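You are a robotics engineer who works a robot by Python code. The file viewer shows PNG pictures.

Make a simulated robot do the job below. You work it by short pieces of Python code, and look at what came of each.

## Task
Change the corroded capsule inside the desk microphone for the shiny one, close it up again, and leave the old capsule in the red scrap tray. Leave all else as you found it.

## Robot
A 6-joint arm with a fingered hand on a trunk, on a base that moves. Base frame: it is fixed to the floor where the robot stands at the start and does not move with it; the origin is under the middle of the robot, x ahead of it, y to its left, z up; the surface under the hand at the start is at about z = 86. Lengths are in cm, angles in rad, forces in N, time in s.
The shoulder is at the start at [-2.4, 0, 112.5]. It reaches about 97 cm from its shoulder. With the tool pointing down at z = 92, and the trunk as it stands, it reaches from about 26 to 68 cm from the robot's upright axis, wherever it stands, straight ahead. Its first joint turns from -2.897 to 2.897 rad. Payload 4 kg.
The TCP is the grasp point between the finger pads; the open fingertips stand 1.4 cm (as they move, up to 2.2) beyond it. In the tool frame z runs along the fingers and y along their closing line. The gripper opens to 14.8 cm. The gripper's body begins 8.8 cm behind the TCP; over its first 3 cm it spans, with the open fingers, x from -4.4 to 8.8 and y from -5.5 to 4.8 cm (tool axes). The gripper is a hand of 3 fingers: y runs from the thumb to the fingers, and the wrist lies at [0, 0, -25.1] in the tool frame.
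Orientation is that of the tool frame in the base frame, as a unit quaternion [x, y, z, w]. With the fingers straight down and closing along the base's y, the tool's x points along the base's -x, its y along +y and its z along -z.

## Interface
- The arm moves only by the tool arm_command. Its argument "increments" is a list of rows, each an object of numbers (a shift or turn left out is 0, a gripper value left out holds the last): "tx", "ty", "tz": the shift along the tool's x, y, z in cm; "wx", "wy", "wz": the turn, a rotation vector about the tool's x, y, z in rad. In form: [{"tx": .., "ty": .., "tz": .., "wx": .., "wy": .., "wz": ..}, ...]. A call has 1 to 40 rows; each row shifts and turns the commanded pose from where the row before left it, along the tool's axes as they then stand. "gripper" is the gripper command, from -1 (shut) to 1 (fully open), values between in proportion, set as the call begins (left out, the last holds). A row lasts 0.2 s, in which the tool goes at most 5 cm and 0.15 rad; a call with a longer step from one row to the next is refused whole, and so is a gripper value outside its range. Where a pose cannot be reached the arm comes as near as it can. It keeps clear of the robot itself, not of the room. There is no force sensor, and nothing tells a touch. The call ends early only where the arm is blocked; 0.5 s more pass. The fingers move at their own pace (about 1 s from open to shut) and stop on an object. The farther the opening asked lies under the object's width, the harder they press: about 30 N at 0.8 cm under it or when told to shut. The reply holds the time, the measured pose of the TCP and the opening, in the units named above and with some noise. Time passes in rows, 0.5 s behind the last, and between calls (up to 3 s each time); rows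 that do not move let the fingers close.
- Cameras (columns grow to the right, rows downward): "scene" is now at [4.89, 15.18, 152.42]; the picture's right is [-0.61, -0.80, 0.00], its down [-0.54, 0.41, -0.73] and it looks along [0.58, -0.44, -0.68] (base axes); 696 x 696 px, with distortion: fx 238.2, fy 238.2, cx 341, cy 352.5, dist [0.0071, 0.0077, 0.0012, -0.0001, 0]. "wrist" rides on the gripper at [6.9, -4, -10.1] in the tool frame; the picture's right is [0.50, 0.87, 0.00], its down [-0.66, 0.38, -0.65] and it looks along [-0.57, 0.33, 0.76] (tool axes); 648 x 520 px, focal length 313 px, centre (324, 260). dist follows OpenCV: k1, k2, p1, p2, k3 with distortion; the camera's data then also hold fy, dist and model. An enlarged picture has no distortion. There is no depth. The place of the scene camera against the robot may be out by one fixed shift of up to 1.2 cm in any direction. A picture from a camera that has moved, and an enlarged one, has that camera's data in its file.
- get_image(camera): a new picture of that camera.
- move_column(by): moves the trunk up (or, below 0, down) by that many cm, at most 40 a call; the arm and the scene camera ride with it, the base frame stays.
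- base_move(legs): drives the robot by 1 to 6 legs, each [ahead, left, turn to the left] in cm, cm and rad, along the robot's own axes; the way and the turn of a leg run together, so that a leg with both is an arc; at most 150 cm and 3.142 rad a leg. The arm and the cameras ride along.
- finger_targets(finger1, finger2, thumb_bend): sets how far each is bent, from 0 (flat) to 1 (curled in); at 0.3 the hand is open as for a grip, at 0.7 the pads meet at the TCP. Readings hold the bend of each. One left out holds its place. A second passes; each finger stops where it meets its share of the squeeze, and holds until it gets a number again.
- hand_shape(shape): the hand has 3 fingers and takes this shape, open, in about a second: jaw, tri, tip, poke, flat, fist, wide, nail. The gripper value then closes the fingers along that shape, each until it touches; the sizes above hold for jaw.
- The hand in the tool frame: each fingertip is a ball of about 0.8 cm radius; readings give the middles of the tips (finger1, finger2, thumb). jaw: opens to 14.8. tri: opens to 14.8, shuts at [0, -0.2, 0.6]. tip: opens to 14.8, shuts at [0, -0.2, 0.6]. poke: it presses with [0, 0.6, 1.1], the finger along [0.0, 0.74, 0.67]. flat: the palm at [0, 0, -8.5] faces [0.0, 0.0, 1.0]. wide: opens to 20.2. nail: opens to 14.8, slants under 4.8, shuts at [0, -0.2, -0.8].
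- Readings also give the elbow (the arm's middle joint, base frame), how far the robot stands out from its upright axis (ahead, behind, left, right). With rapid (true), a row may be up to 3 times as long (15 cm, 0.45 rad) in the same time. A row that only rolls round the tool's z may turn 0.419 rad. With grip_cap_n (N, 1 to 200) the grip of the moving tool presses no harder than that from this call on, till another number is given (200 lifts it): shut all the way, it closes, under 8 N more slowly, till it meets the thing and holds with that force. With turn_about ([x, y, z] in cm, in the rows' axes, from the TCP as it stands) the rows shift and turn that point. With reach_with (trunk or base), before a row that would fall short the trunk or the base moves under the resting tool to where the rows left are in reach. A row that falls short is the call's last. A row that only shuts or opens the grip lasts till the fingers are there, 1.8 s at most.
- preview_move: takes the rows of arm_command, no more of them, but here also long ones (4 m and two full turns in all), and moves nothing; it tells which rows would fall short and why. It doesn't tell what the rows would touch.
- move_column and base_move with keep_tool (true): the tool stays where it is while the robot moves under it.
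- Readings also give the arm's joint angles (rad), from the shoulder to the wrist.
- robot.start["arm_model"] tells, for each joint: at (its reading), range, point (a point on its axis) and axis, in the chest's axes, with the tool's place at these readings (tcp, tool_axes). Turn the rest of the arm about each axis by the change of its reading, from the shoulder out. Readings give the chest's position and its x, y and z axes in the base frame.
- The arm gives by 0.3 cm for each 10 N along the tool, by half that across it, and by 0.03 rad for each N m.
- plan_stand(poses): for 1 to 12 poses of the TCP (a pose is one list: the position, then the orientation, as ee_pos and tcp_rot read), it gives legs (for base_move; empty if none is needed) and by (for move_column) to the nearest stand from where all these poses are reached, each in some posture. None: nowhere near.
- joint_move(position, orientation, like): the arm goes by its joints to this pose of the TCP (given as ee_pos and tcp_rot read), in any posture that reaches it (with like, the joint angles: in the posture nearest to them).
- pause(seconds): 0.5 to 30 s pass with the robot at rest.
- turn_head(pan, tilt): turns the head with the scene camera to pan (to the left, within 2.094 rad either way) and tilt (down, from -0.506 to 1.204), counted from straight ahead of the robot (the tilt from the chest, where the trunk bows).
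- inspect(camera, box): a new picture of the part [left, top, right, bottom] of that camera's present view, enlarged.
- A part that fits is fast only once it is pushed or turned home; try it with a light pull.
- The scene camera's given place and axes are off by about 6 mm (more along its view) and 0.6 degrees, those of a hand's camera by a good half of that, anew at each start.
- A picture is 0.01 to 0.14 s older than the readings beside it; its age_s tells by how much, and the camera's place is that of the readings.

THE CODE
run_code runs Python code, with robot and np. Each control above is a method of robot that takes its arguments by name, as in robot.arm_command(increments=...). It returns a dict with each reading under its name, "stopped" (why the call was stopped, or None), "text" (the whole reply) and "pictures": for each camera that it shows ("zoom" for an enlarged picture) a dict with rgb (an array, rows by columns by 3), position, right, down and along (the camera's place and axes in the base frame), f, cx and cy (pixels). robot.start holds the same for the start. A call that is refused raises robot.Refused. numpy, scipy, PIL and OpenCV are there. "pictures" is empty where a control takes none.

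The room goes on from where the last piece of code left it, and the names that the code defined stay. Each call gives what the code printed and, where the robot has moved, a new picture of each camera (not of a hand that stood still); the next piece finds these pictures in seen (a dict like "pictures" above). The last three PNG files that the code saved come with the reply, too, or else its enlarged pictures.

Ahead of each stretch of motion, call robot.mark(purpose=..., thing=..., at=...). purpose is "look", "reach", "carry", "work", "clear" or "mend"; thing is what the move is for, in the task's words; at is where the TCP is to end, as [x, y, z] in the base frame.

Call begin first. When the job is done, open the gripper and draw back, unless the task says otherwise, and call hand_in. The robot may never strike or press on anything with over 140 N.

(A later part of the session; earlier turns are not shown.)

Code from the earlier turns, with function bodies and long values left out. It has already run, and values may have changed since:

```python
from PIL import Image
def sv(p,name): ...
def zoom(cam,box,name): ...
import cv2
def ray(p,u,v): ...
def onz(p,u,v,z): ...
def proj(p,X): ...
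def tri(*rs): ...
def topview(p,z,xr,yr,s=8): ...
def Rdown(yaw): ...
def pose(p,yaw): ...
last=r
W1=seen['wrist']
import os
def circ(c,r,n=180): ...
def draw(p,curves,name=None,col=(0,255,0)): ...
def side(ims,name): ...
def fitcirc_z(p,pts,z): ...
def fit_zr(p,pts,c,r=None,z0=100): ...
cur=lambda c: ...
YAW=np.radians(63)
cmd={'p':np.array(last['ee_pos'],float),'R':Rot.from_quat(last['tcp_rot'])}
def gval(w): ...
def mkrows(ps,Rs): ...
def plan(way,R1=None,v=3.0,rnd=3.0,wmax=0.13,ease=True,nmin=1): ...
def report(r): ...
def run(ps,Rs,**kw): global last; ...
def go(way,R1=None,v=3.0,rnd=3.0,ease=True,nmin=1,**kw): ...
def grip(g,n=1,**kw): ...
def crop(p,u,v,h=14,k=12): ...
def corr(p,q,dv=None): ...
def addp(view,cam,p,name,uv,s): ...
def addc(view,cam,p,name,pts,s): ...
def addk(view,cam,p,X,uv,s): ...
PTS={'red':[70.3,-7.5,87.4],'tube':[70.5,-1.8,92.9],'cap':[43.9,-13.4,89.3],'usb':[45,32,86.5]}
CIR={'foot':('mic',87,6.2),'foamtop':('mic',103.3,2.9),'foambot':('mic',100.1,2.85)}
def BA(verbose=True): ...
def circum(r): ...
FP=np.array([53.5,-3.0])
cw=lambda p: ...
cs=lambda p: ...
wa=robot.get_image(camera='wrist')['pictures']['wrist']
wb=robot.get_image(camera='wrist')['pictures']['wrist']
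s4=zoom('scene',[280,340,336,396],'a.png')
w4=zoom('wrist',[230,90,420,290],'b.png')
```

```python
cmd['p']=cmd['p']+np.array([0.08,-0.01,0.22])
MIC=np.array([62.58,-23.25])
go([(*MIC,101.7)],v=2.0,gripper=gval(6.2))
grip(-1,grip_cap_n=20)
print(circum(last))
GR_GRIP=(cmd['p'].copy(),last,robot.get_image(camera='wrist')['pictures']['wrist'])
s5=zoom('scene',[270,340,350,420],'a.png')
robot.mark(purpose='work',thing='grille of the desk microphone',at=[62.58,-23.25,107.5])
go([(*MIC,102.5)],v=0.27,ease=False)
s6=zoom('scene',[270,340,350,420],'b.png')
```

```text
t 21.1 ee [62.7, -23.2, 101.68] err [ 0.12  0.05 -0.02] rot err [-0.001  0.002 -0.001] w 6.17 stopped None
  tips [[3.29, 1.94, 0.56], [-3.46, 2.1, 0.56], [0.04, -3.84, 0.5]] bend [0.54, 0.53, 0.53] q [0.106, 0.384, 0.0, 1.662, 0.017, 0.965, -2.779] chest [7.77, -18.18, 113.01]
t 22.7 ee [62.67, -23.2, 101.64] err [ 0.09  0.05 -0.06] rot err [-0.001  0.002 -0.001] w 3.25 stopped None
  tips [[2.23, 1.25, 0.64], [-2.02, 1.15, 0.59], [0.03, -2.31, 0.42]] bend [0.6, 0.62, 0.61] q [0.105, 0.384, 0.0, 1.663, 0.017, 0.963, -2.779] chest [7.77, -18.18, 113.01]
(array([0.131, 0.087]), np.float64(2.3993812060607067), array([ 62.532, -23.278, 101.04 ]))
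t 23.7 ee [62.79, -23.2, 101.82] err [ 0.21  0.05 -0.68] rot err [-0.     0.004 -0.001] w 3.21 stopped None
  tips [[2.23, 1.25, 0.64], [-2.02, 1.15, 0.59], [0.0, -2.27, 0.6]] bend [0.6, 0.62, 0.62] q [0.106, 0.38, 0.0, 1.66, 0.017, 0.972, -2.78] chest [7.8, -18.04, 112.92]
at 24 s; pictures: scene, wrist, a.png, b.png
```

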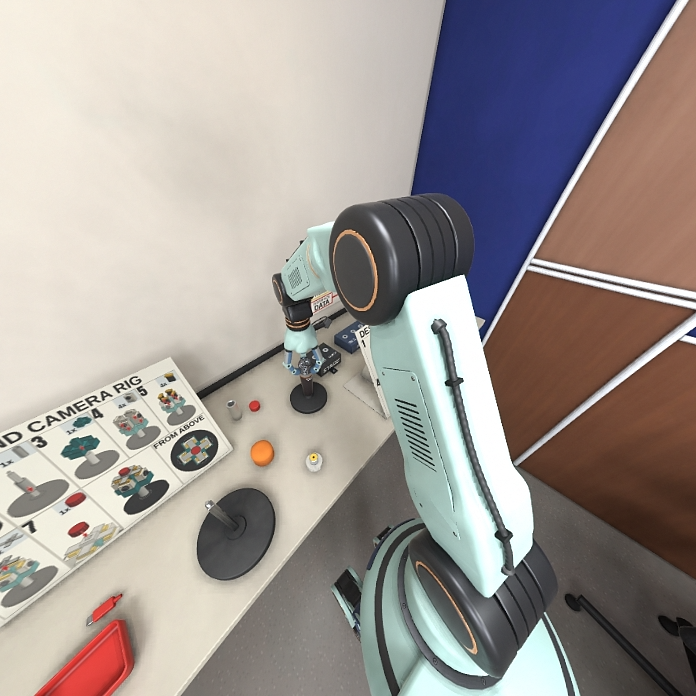

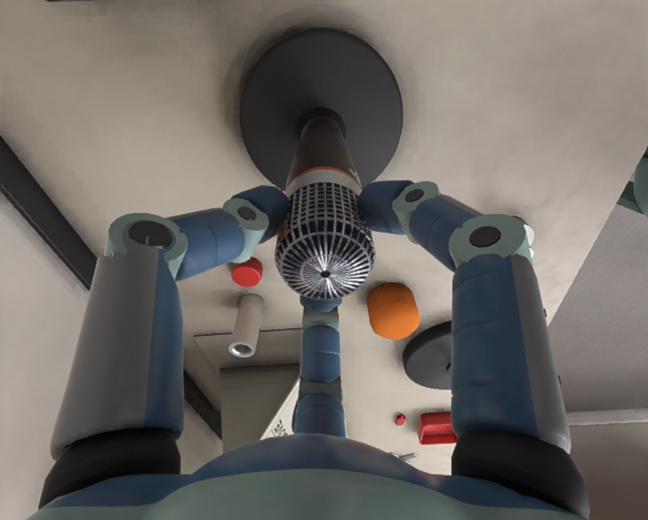

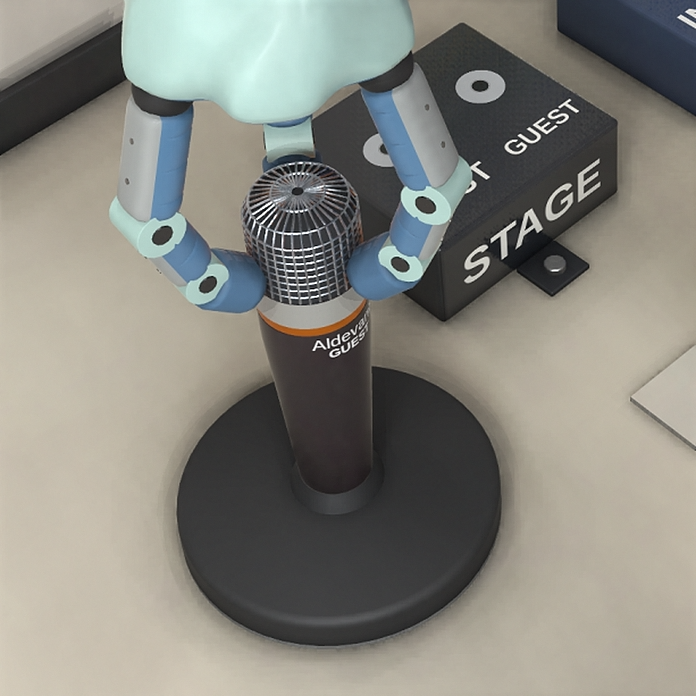

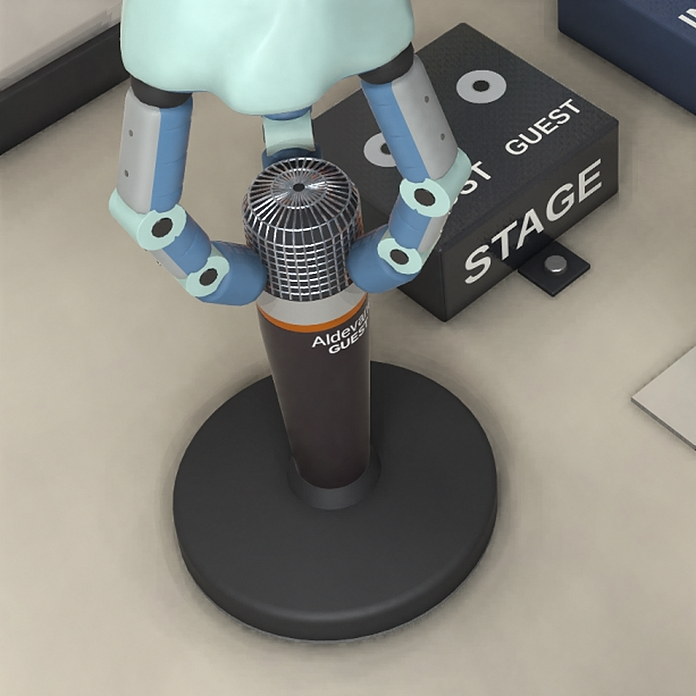

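```python
robot.mark(purpose='work',thing='grille of the desk microphone',at=[62.58,-23.25,101.7])
go([(*MIC,101.68)],v=0.3,ease=False)
s7=zoom('scene',[285,350,333,398],'a.png');w7=zoom('wrist',[240,140,410,310],'d.png')
yaw=YAW+0.18
go([(*MIC,101.68)],Rdown(yaw),ease=False,nmin=3)
s8=zoom('scene',[285,350,333,398],'a.png');w8=zoom('wrist',[240,140,410,310],'d.png')
os.remove('d.png')
side([s7['rgb'],s8['rgb']],'a.png');side([w7['rgb'],w8['rgb']],'b.png')
```

```text
t 24.6 ee [63.07, -23.19, 101.7] err [0.49 0.06 0.02] rot err [ 0.001 -0.002 -0.001] w 3.15 stopped None
  tips [[2.23, 1.25, 0.64], [-2.02, 1.15, 0.59], [0.0, -2.27, 0.6]] bend [0.61, 0.62, 0.62] q [0.105, 0.386, 0.0, 1.658, 0.017, 0.963, -2.779] chest [7.77, -18.02, 112.94]
t 25.5 ee [62.87, -23.31, 101.53] err [ 0.29 -0.06 -0.15] rot err [ 0.002 -0.003 -0.013] w 3.12 stopped None
  tips [[2.04, 1.42, 0.63], [-2.26, 0.83, 0.55], [0.0, -2.27, 0.6]] bend [0.62, 0.62, 0.61] q [0.106, 0.382, 0.0, 1.663, 0.021, 0.958, -2.951] chest [7.76, -18.06, 112.93]
at 25 s; pictures: scene, wrist, a.png, b.png
```

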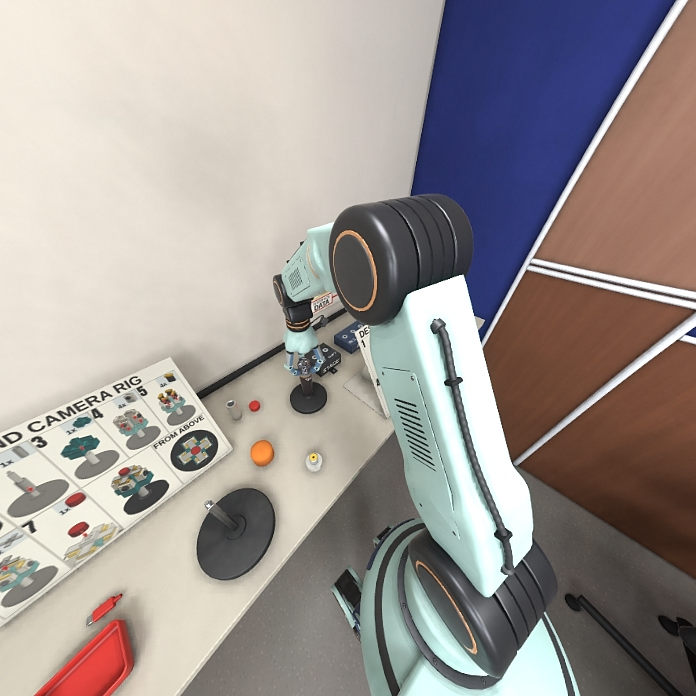

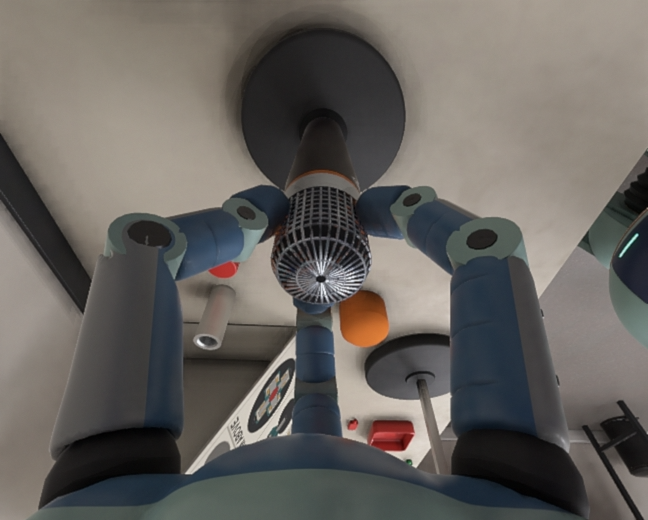

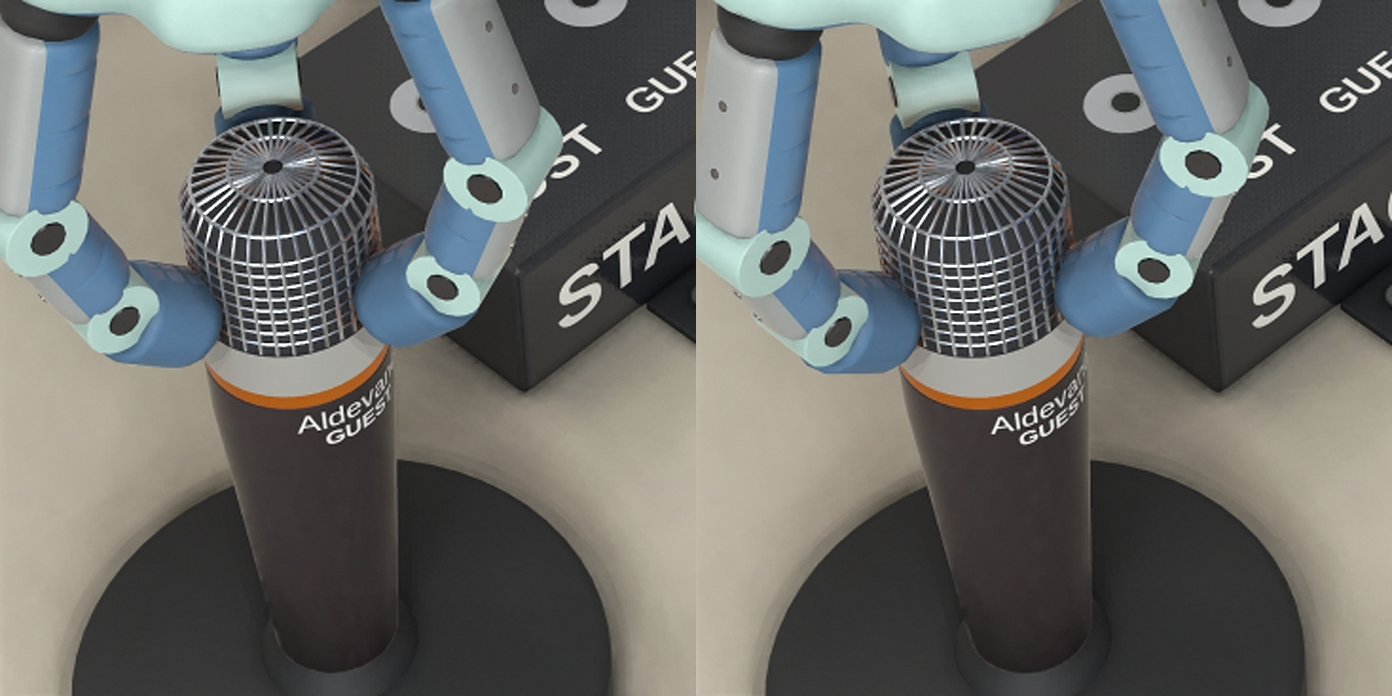

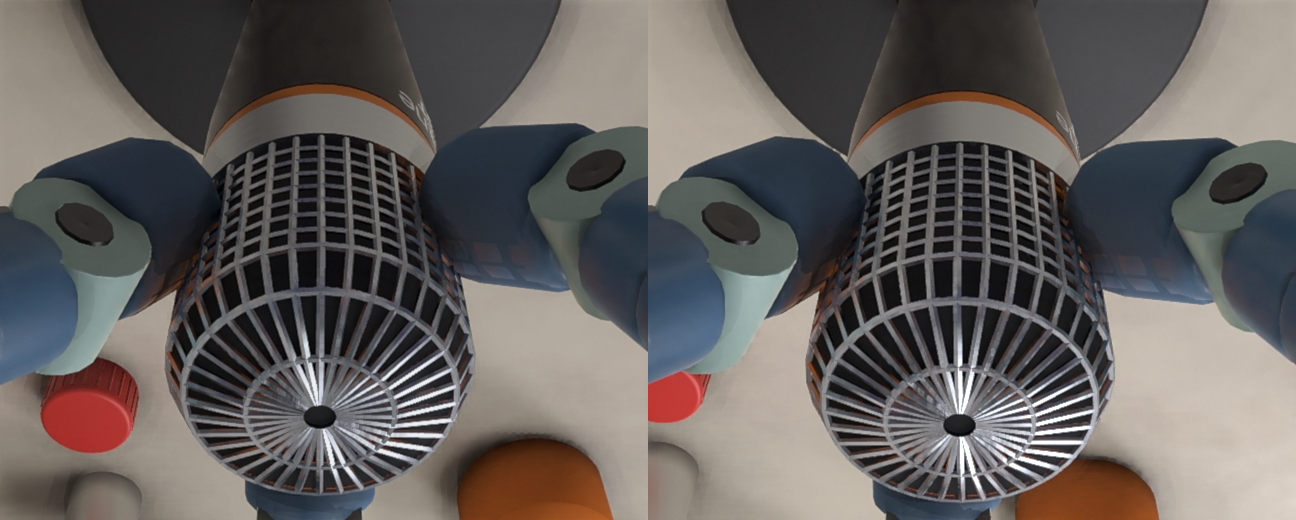

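```python
print(tri(ray(cw(w8),959-648,425),ray(cs(s8),965-696,167)))
print(tri(ray(cw(w7),320,417),ray(cs(s7),272,167)))
cmd['p']=cmd['p']+np.array([0.25,-0.02,-0.08])
robot.mark(purpose='reach',thing='grille of the desk microphone',at=[62.7,-23.2,101.7])
yaw=np.radians(-60)
ps,Rs=plan([(62.7,-23.2,101.7)],Rdown(yaw),wmax=0.14)
print(len(ps))
# pure roll rows may be longer
n=8;s=np.cumsum([.5,1,1,1,1,1,.8,.3]);s/=s[-1]
y0=YAW+0.18
pt=np.array([62.7,-23.2,101.7])
ps=[cmd['p'],pt]+[pt]*n;Rs=[cmd['R']]*2+[Rdown(y0+(yaw-y0)*k) for k in s]
run(ps,Rs,gripper=gval(6.2))
w9=zoom('wrist',[230,110,420,320],'a.png');s9=zoom('scene',[270,340,350,420],'b.png')
```

```text
(array([ 62.891, -23.28 , 103.595]), [np.float64(0.0539032316286871), np.float64(0.05390323162869011)])
(array([ 62.906, -23.284, 103.562]), [np.float64(0.04831800164833065), np.float64(0.048318001648326475)])
20
t 28.7 ee [62.46, -23.27, 101.65] err [-0.24 -0.07 -0.05] rot err [-0.002 -0.003 -0.004] w 6.15 stopped None
  tips [[3.32, 1.93, 0.62], [-3.41, 1.89, 0.56], [0.02, -3.88, 0.56]] bend [0.53, 0.53, 0.53] q [0.106, 0.377, 0.0, 1.672, 0.014, 0.958, -0.632] chest [7.74, -18.0, 112.93]
at 29 s; pictures: scene, wrist, a.png, b.png
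```

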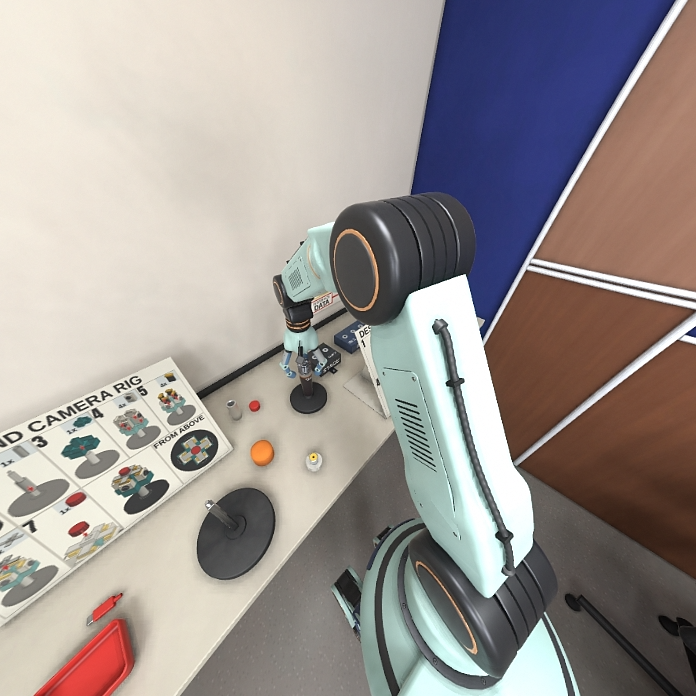

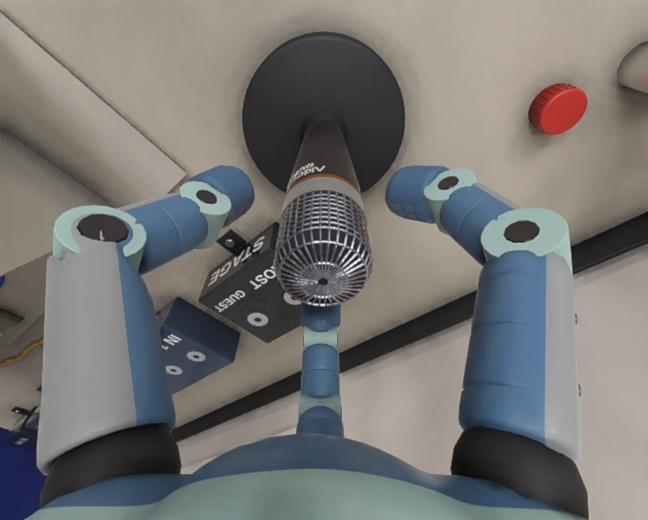

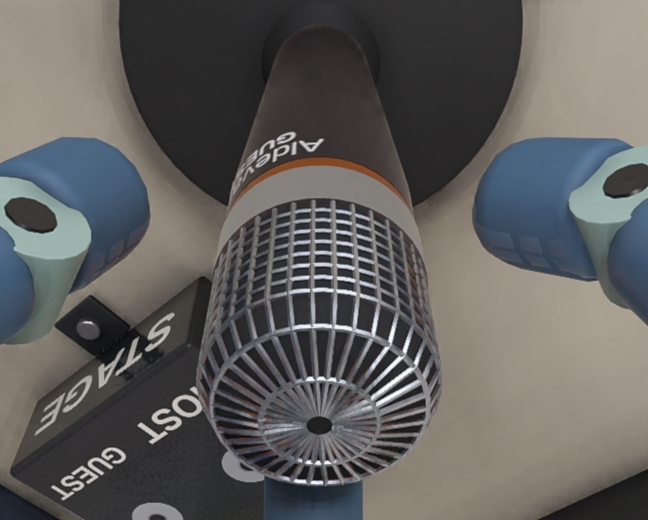

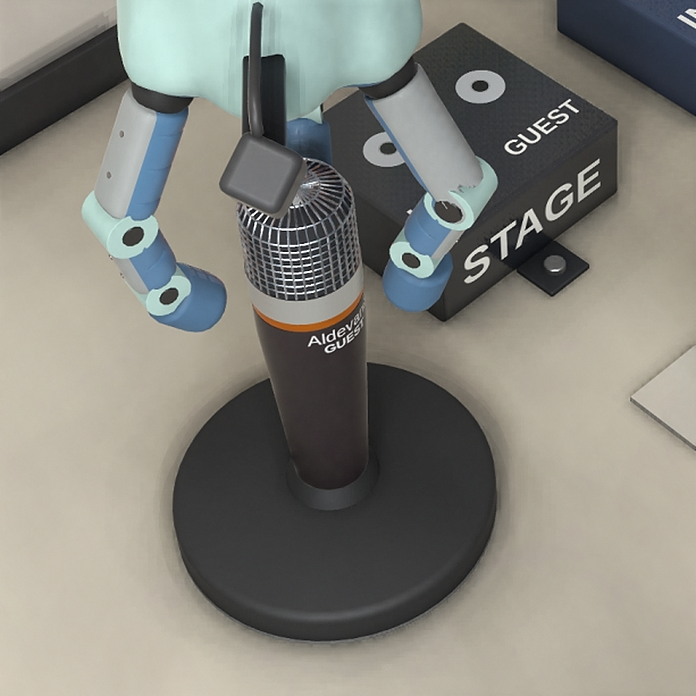

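```python
cmd['p']=cmd['p']-np.array([0.25,-0.02,-0.08])+np.array([0.03,-0.05,-0.08])
print(cmd['p'])
print(tri(ray(cw(w8),959-648,425),ray(cw(w9),319,425)))
print(onz(cw(w9),319,425,103.6))
print('foot',fitcirc_z(cw(w9),[(119,20),(130,90),(170,165),(215,200),(420,203),(480,155),(515,80),(523,15)],87.3))
print('ring',fitcirc_z(cw(w9),[(236,203),(270,177),(320,165),(370,176),(405,205)],98.97))
print('ring s',fitcirc_z(cs(s9),[(254,307),(275,321),(303,325),(335,319),(360,301)],98.97))
```

```text
[ 62.48 -23.23 101.7 ]
(array([ 62.799, -23.259, 103.47 ]), [np.float64(0.050699342323465645), np.float64(0.050699342323459934)])
[ 62.633 -23.211 103.6  ]
foot (array([ 62.86 , -23.343,   6.153]), np.float64(0.07570119500943573))
ring (array([ 62.711, -23.249,   1.946]), np.float64(0.009961714664755705))
ring s (array([ 63.022, -23.405,   2.182]), np.float64(0.016292449984721458))
at 29 s; pictures: none, as the robot has not moved
```

```python
MIC=np.array([62.8,-23.27])
go([(*MIC,101.7)],ease=False,nmin=2,gripper=-1,grip_cap_n=25)
grip(-1)
print(circum(last))
def roll(dy,step=0.2,dz=0.0,**kw):
    global yaw
    n=max(1,int(np.ceil(abs(dy)/step)))
    ps=[cmd['p']+np.array([0,0,dz*(i+1)/n]) for i in range(n)];Rs=[Rdown(yaw+dy*(i+1)/n) for i in range(n)]
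    yaw+=dy;return run(ps,Rs,**kw)
wA=zoom('wrist',[230,110,420,320],'a.png');sA=zoom('scene',[280,350,340,410],'b.png')
robot.mark(purpose='work',thing='grille of the desk microphone',at=[62.8,-23.27,101.7])
roll(0.6,0.15)
print(circum(last))
wB=zoom('wrist',[230,110,420,320],'a.png');sB=zoom('scene',[280,350,340,410],'b.png')
side([wA['rgb'],wB['rgb']],'a.png');side([sA['rgb'],sB['rgb']],'b.png')
```

```text
t 29.5 ee [62.8, -23.28, 101.83] err [ 0.   -0.01  0.13] rot err [-0.002 -0.003  0.002] w 4.1 stopped None
  tips [[2.45, 1.53, 0.57], [-2.47, 1.35, 0.63], [-0.08, -2.9, 0.65]] bend [0.59, 0.59, 0.59] q [0.106, 0.384, 0.0, 1.66, 0.016, 0.963, -0.635] chest [7.74, -18.0, 112.93]
t 30.8 ee [62.82, -23.26, 101.8] err [0.02 0.01 0.1 ] rot err [0.    0.    0.002] w 3.33 stopped None
  tips [[2.11, 1.2, 0.52], [-2.05, 1.21, 0.58], [0.02, -2.4, 0.54]] bend [0.62, 0.62, 0.61] q [0.105, 0.386, 0.0, 1.658, 0.014, 0.965, -0.634] chest [7.75, -18.03, 112.93]
(array([0.027, 0.003]), np.float64(2.402563613307198), array([ 62.809, -23.235, 101.2  ]))
t 32.1 ee [63.01, -23.27, 101.57] err [ 0.21  0.   -0.13] rot err [ 0.002 -0.     0.003] w 3.3 stopped None
  tips [[2.04, 1.41, 0.65], [-1.99, 0.86, 0.54], [0.08, -2.46, 0.51]] bend [0.62, 0.63, 0.61] q [0.106, 0.386, 0.0, 1.656, 0.019, 0.965, -1.239] chest [7.79, -18.05, 112.93]
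(array([ 0.192, -0.085]), np.float64(2.377466492226021), array([ 62.801, -23.263, 100.97 ]))
at 32 s; pictures: scene, wrist, a.png, b.png
```

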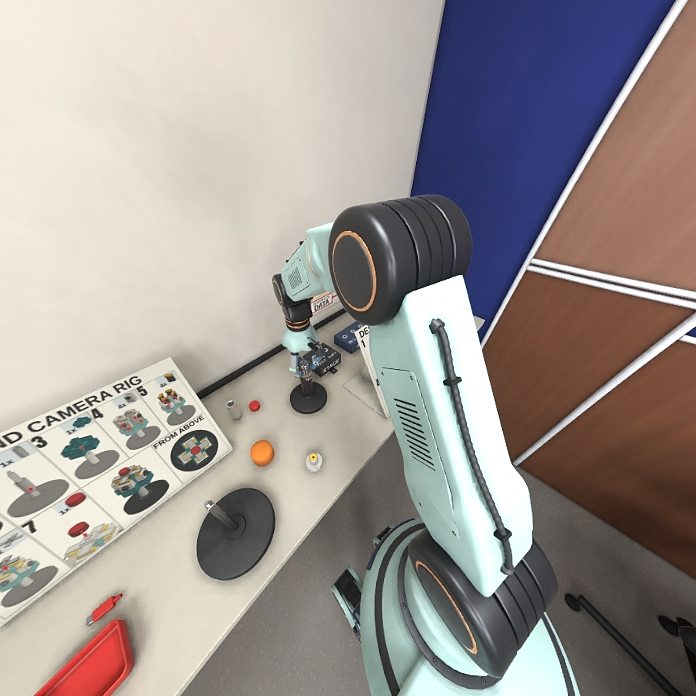

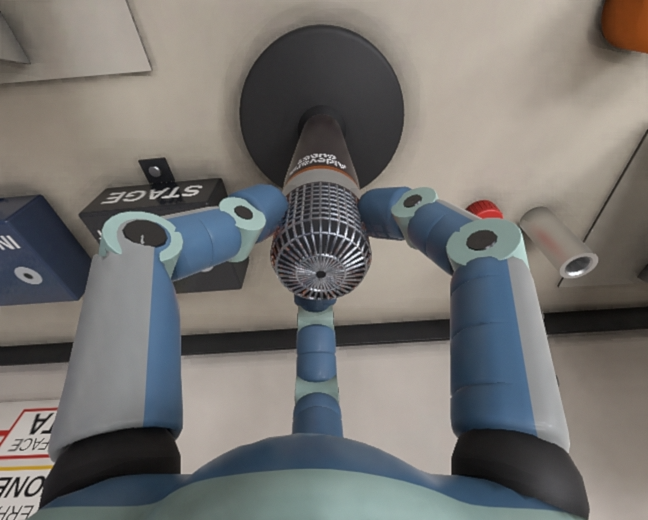

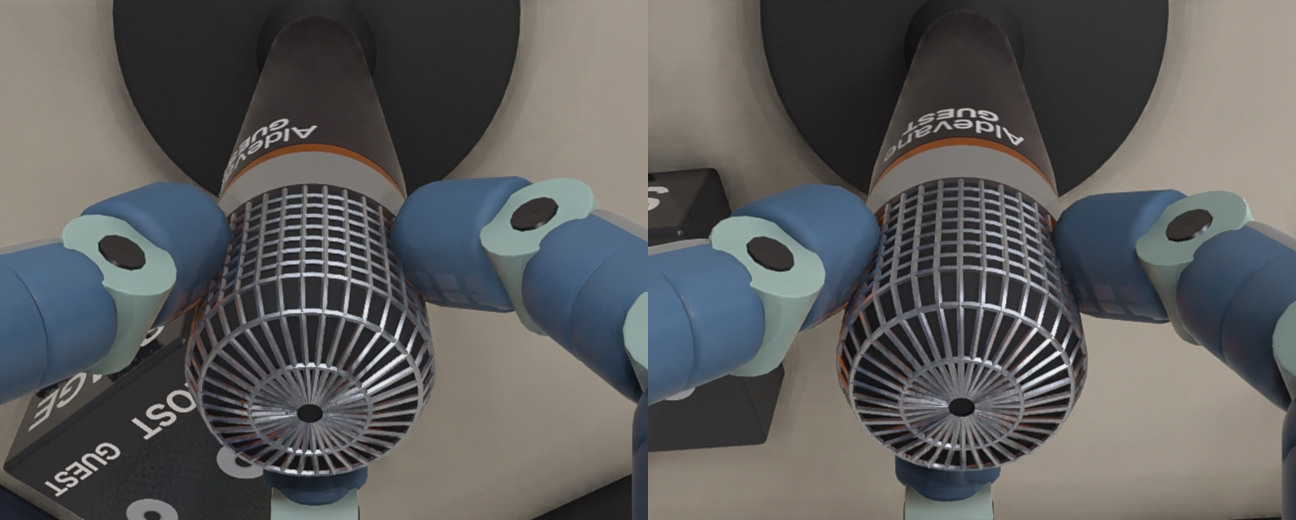

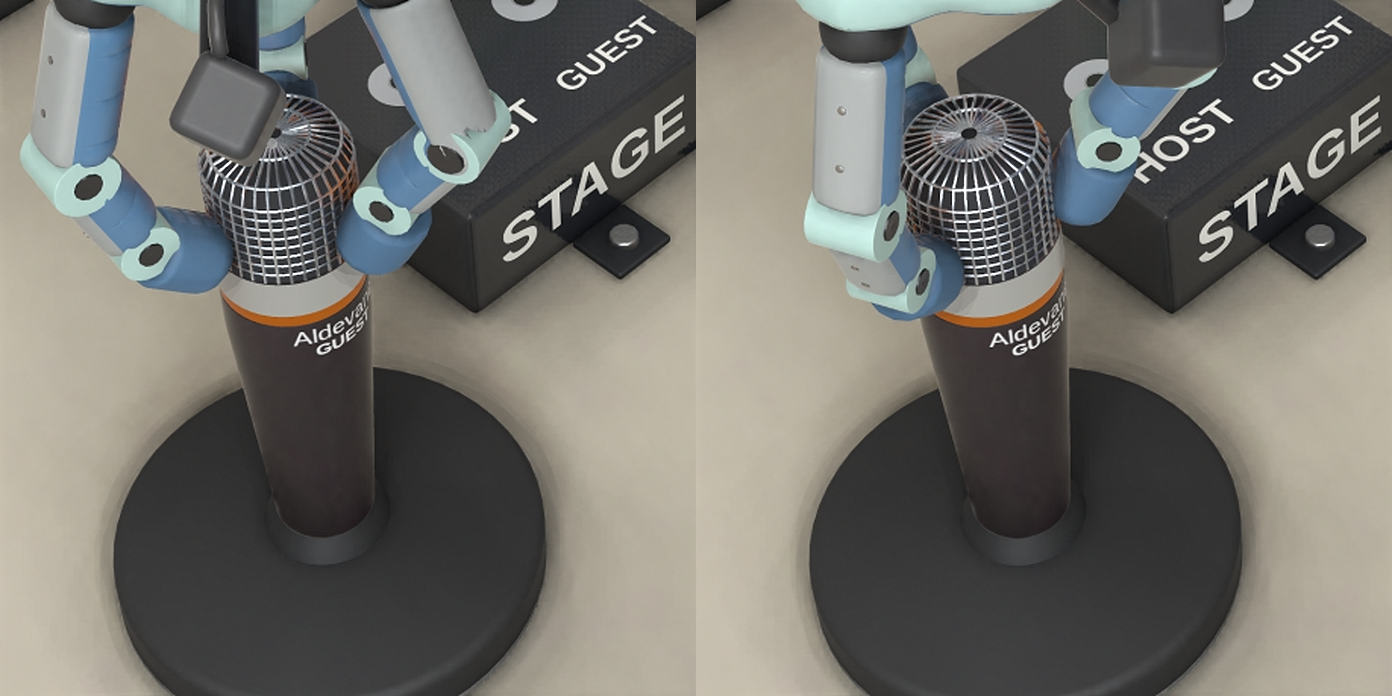

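```python
def unwrap(p,c,r,z0,z1,a0,a1,ka=8,kz=110):
    A=np.radians(np.arange(a0,a1,1/ka));Z=np.arange(z1,z0,-1/kz)
    AA,ZZ=np.meshgrid(A,Z)
    P=np.stack([c[0]+r*np.cos(AA.ravel()),c[1]+r*np.sin(AA.ravel()),ZZ.ravel()],1)
    uv=proj(p,P).astype(np.float32)
    return cv2.remap(p['rgb'],uv[:,0].reshape(AA.shape),uv[:,1].reshape(AA.shape),cv2.INTER_CUBIC)
ims=[unwrap(cs(p),(62.85,-23.28),2.02,98.0,102.6,110,230,8,70) for p in (s7,s8,sA,sB)]
Image.fromarray(np.vstack(ims)).save('a.png')
for im in ims+[unwrap(cs(s4),(62.62,-23.27),2.02,98.0,102.6,110,230,8,70)]:
    g=im[int(1.2*70):int(2.2*70),40*8:70*8].astype(float).mean((0,2));g-=g.mean()
    a=np.arange(len(g))/8
    sp=[(abs((g*np.exp(-2j*np.pi*a/T)).sum()),T) for T in np.arange(7,14,0.1)]
    print(max(sp)[1],np.degrees(np.angle((g*np.exp(-2j*np.pi*a/10)).sum()))/36)
```

```text
9.69999999999999 -0.5571620905262665
9.69999999999999 -0.6812810374193162
9.69999999999999 -0.934964182805194
9.59999999999999 -2.805477763412577
9.99999999999999 -1.7357949759790454
at 32 s; pictures: a.png
```

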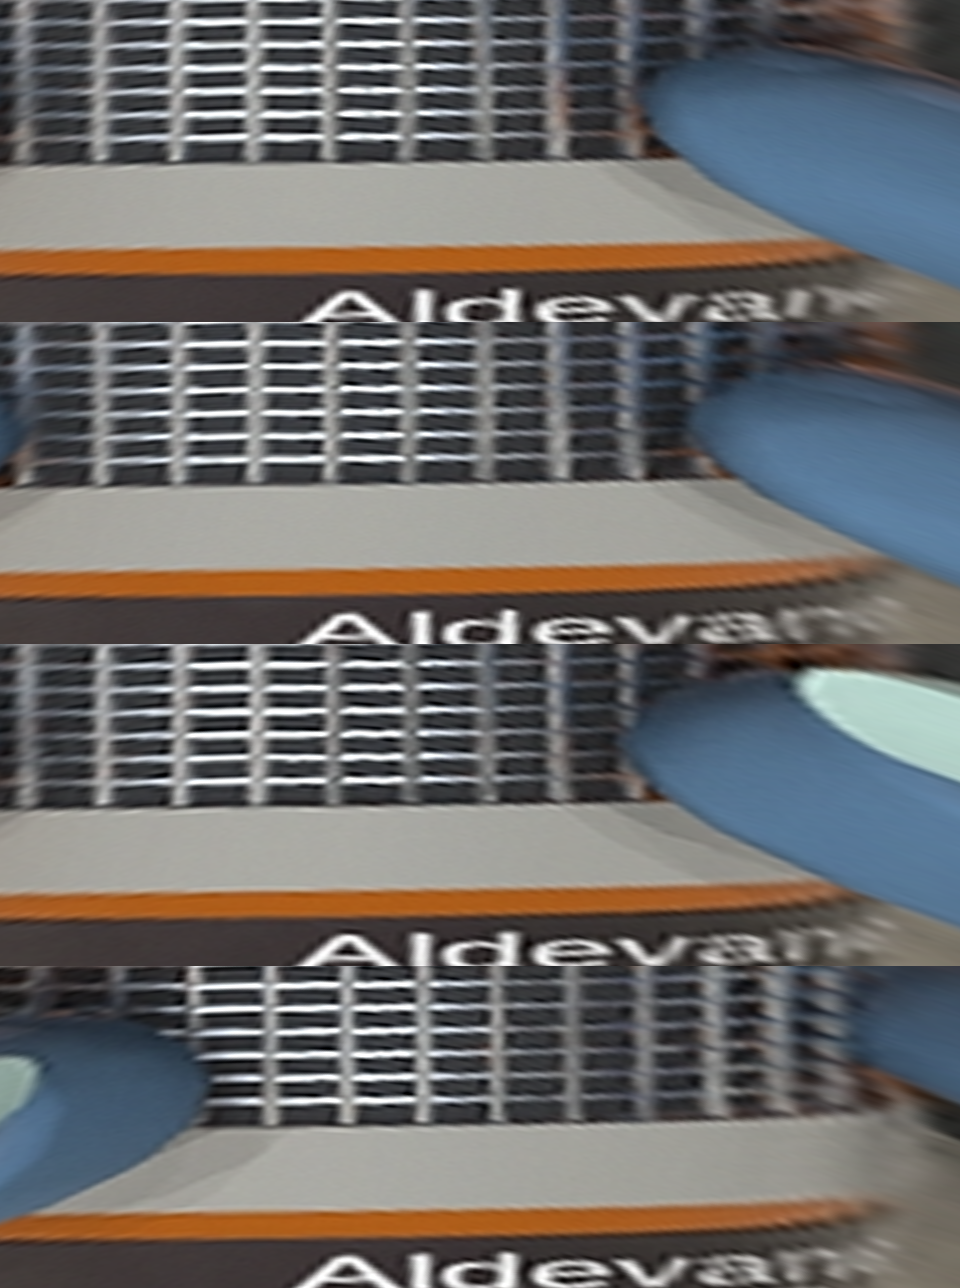

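```python
roll(np.radians(15),0.15)
print(circum(last))
wC=zoom('wrist',[230,110,420,320],'a.png');sC=zoom('scene',[280,350,340,410],'b.png')
side([wB['rgb'],wC['rgb']],'a.png')
ims=[unwrap(cs(p),(62.85,-23.28),2.02,98.0,102.6,110,230,8,70) for p in (sA,sB,sC)]
Image.fromarray(np.vstack(ims)).save('b.png')
```

```text
t 32.9 ee [63.2, -23.14, 101.56] err [ 0.4   0.13 -0.14] rot err [ 0.004 -0.004  0.001] w 3.33 stopped None
  tips [[2.29, 1.14, 0.53], [-1.68, 1.16, 0.49], [-0.04, -2.32, 0.5]] bend [0.61, 0.64, 0.61] q [0.108, 0.387, 0.0, 1.653, 0.021, 0.965, -1.503] chest [7.78, -18.13, 112.96]
(array([ 0.299, -0.034]), np.float64(2.311214691341713), array([ 62.902, -23.116, 100.959]))
at 33 s; pictures: scene, wrist, a.png, b.png
```

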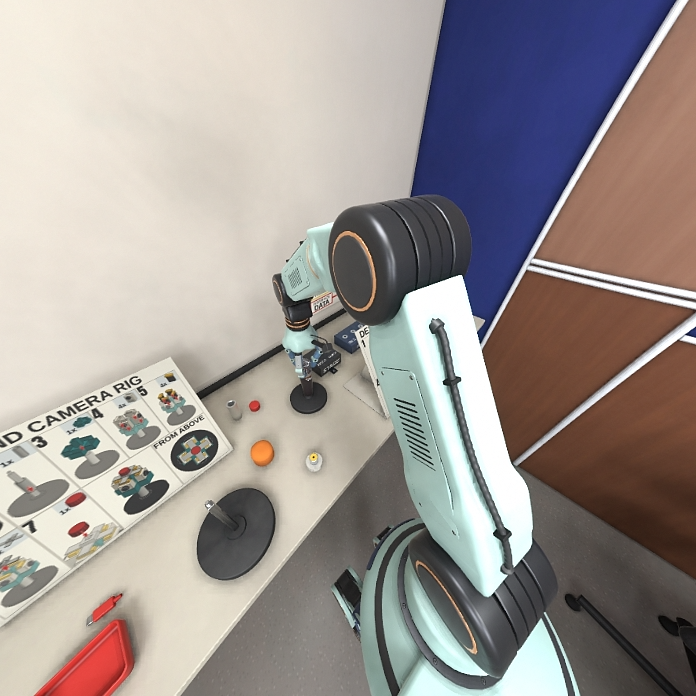

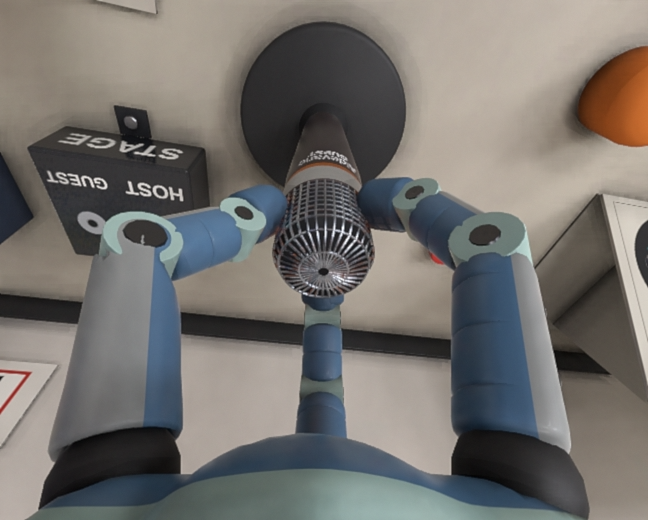

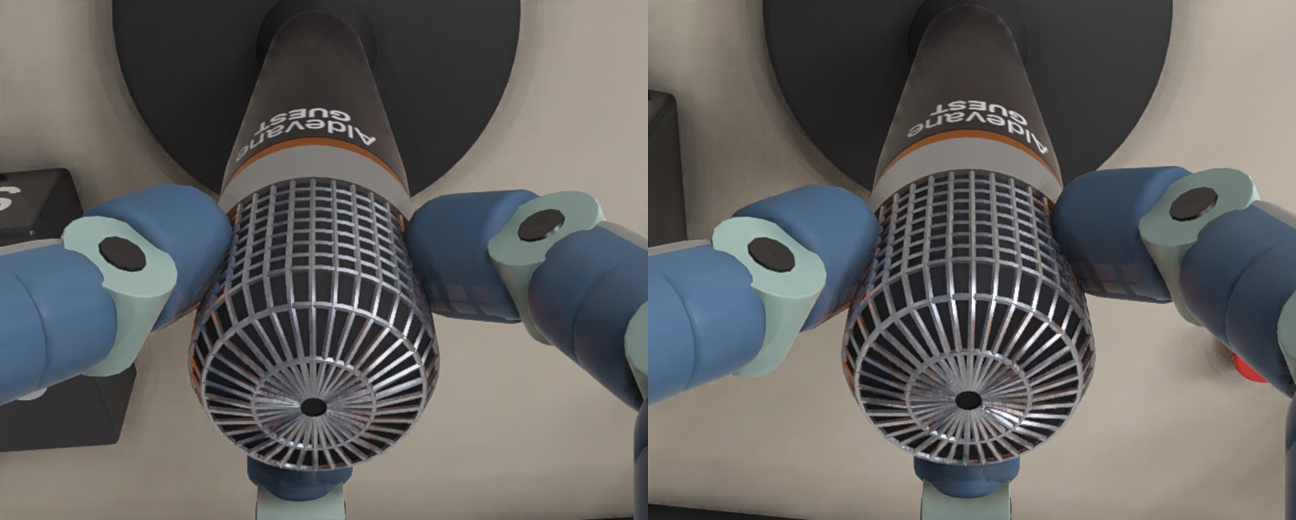

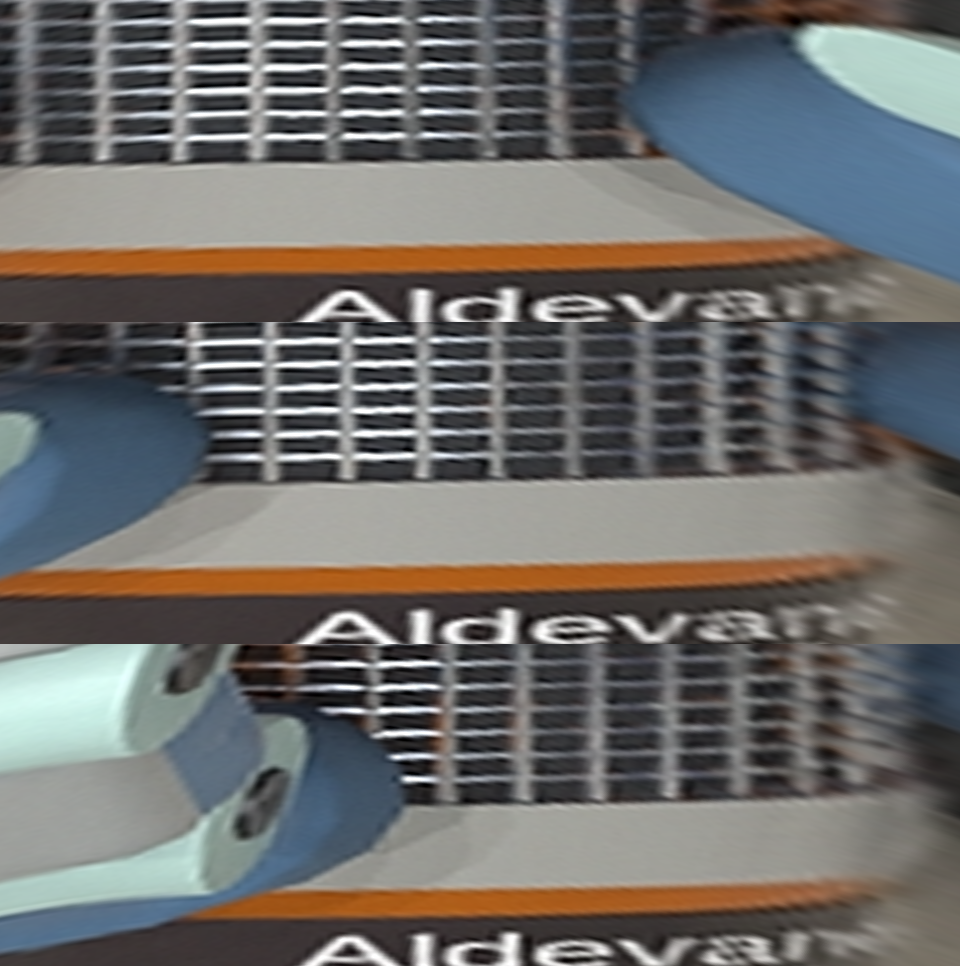

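```python
YAW_FREE=yaw
go([(62.85,-23.25,102.2)],v=0.2,ease=False)
print(circum(last))
wD=zoom('wrist',[230,110,420,320],'a.png');sD=zoom('scene',[280,350,340,410],'b.png')
side([wC['rgb'],wD['rgb']],'a.png');side([sC['rgb'],sD['rgb']],'b.png')
```

```text
t 33.8 ee [63.11, -23.09, 101.8] err [ 0.26  0.16 -0.4 ] rot err [ 0.002 -0.    -0.003] w 3.28 stopped None
  tips [[2.41, 1.2, 0.56], [-1.6, 1.08, 0.48], [0.02, -2.43, 0.5]] bend [0.6, 0.64, 0.61] q [0.106, 0.386, 0.0, 1.653, 0.021, 0.97, -1.497] chest [7.79, -18.13, 112.94]
(array([ 0.442, -0.106]), np.float64(2.3618111640017285), array([ 62.656, -23.11 , 101.2  ]))
at 34 s; pictures: scene, wrist, a.png, b.png
```

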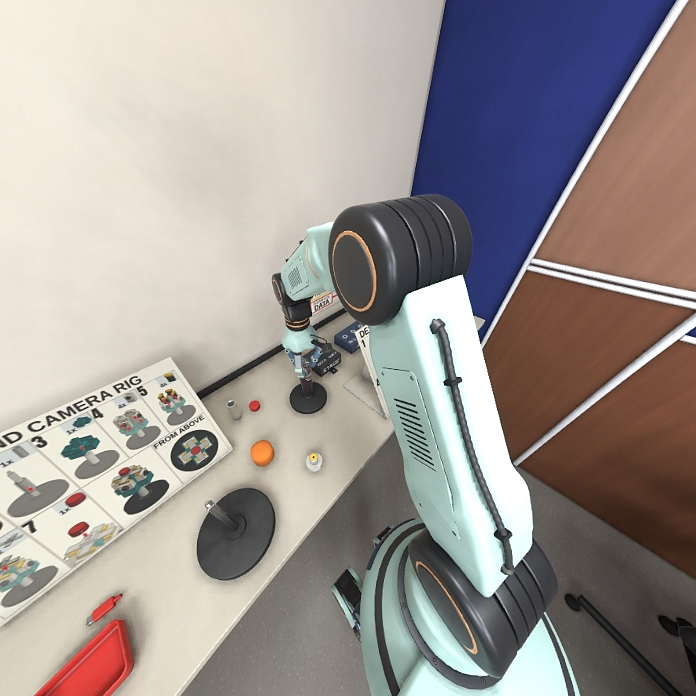

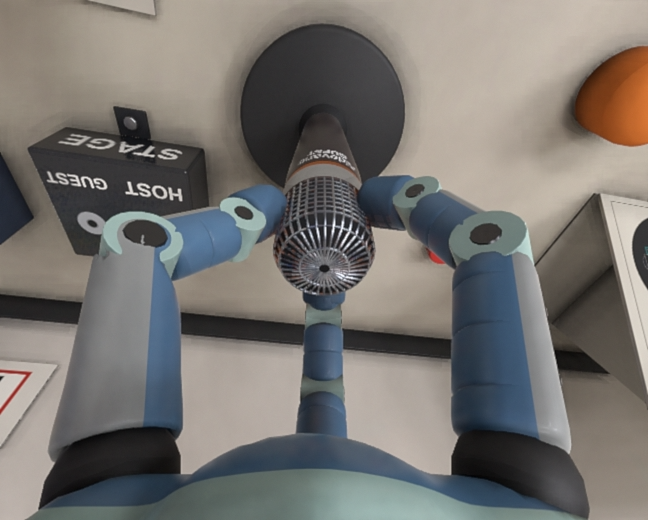

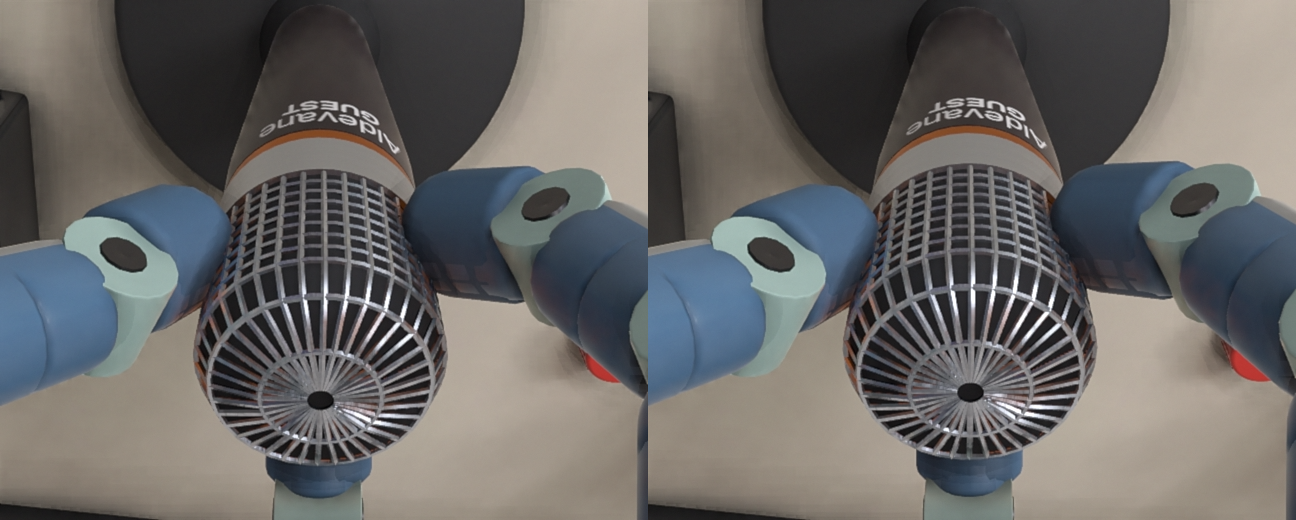

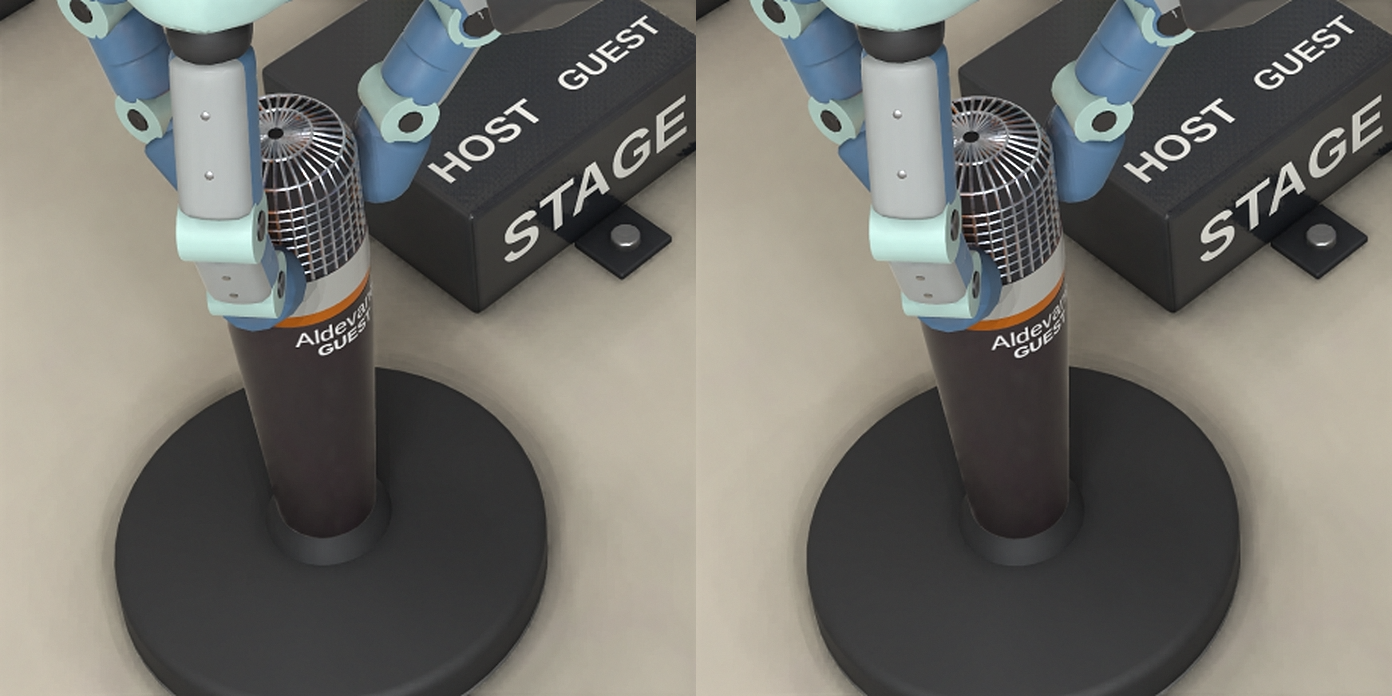

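```python
def rollto(p,dy,step=0.2,**kw):
    global yaw
    n=max(1,int(np.ceil(abs(dy)/step)));p=np.array(p,float)
    ps=[cmd['p']+(p-cmd['p'])*min(1,(i+1)/2) for i in range(n)];ps[-1]=p
    Rs=[Rdown(yaw+dy*(i+1)/n) for i in range(n)]
    yaw+=dy;return run(ps,Rs,**kw)
def both(n1='a.png',n2='b.png',wb=[230,110,420,320],sb=[280,350,340,410]):
    return zoom('wrist',wb,n1),zoom('scene',sb,n2)
rollto((62.75,-23.25,102.0),np.radians(45),0.16)
print(circum(last))
wE,sE=both()
side([wD['rgb'],wE['rgb']],'a.png');side([sD['rgb'],sE['rgb']],'b.png')
```

```text
t 35.2 ee [62.98, -23.06, 101.8] err [ 0.23  0.19 -0.2 ] rot err [ 0.006 -0.     0.003] w 3.3 stopped None
  tips [[2.31, 1.21, 0.62], [-1.73, 1.05, 0.54], [0.02, -2.43, 0.5]] bend [0.6, 0.64, 0.61] q [0.105, 0.382, 0.0, 1.656, 0.023, 0.97, -2.288] chest [7.78, -18.1, 112.95]
(array([ 0.338, -0.09 ]), np.float64(2.361636063184151), array([ 62.752, -23.322, 101.198]))
at 35 s; pictures: scene, wrist, a.png, b.png
```

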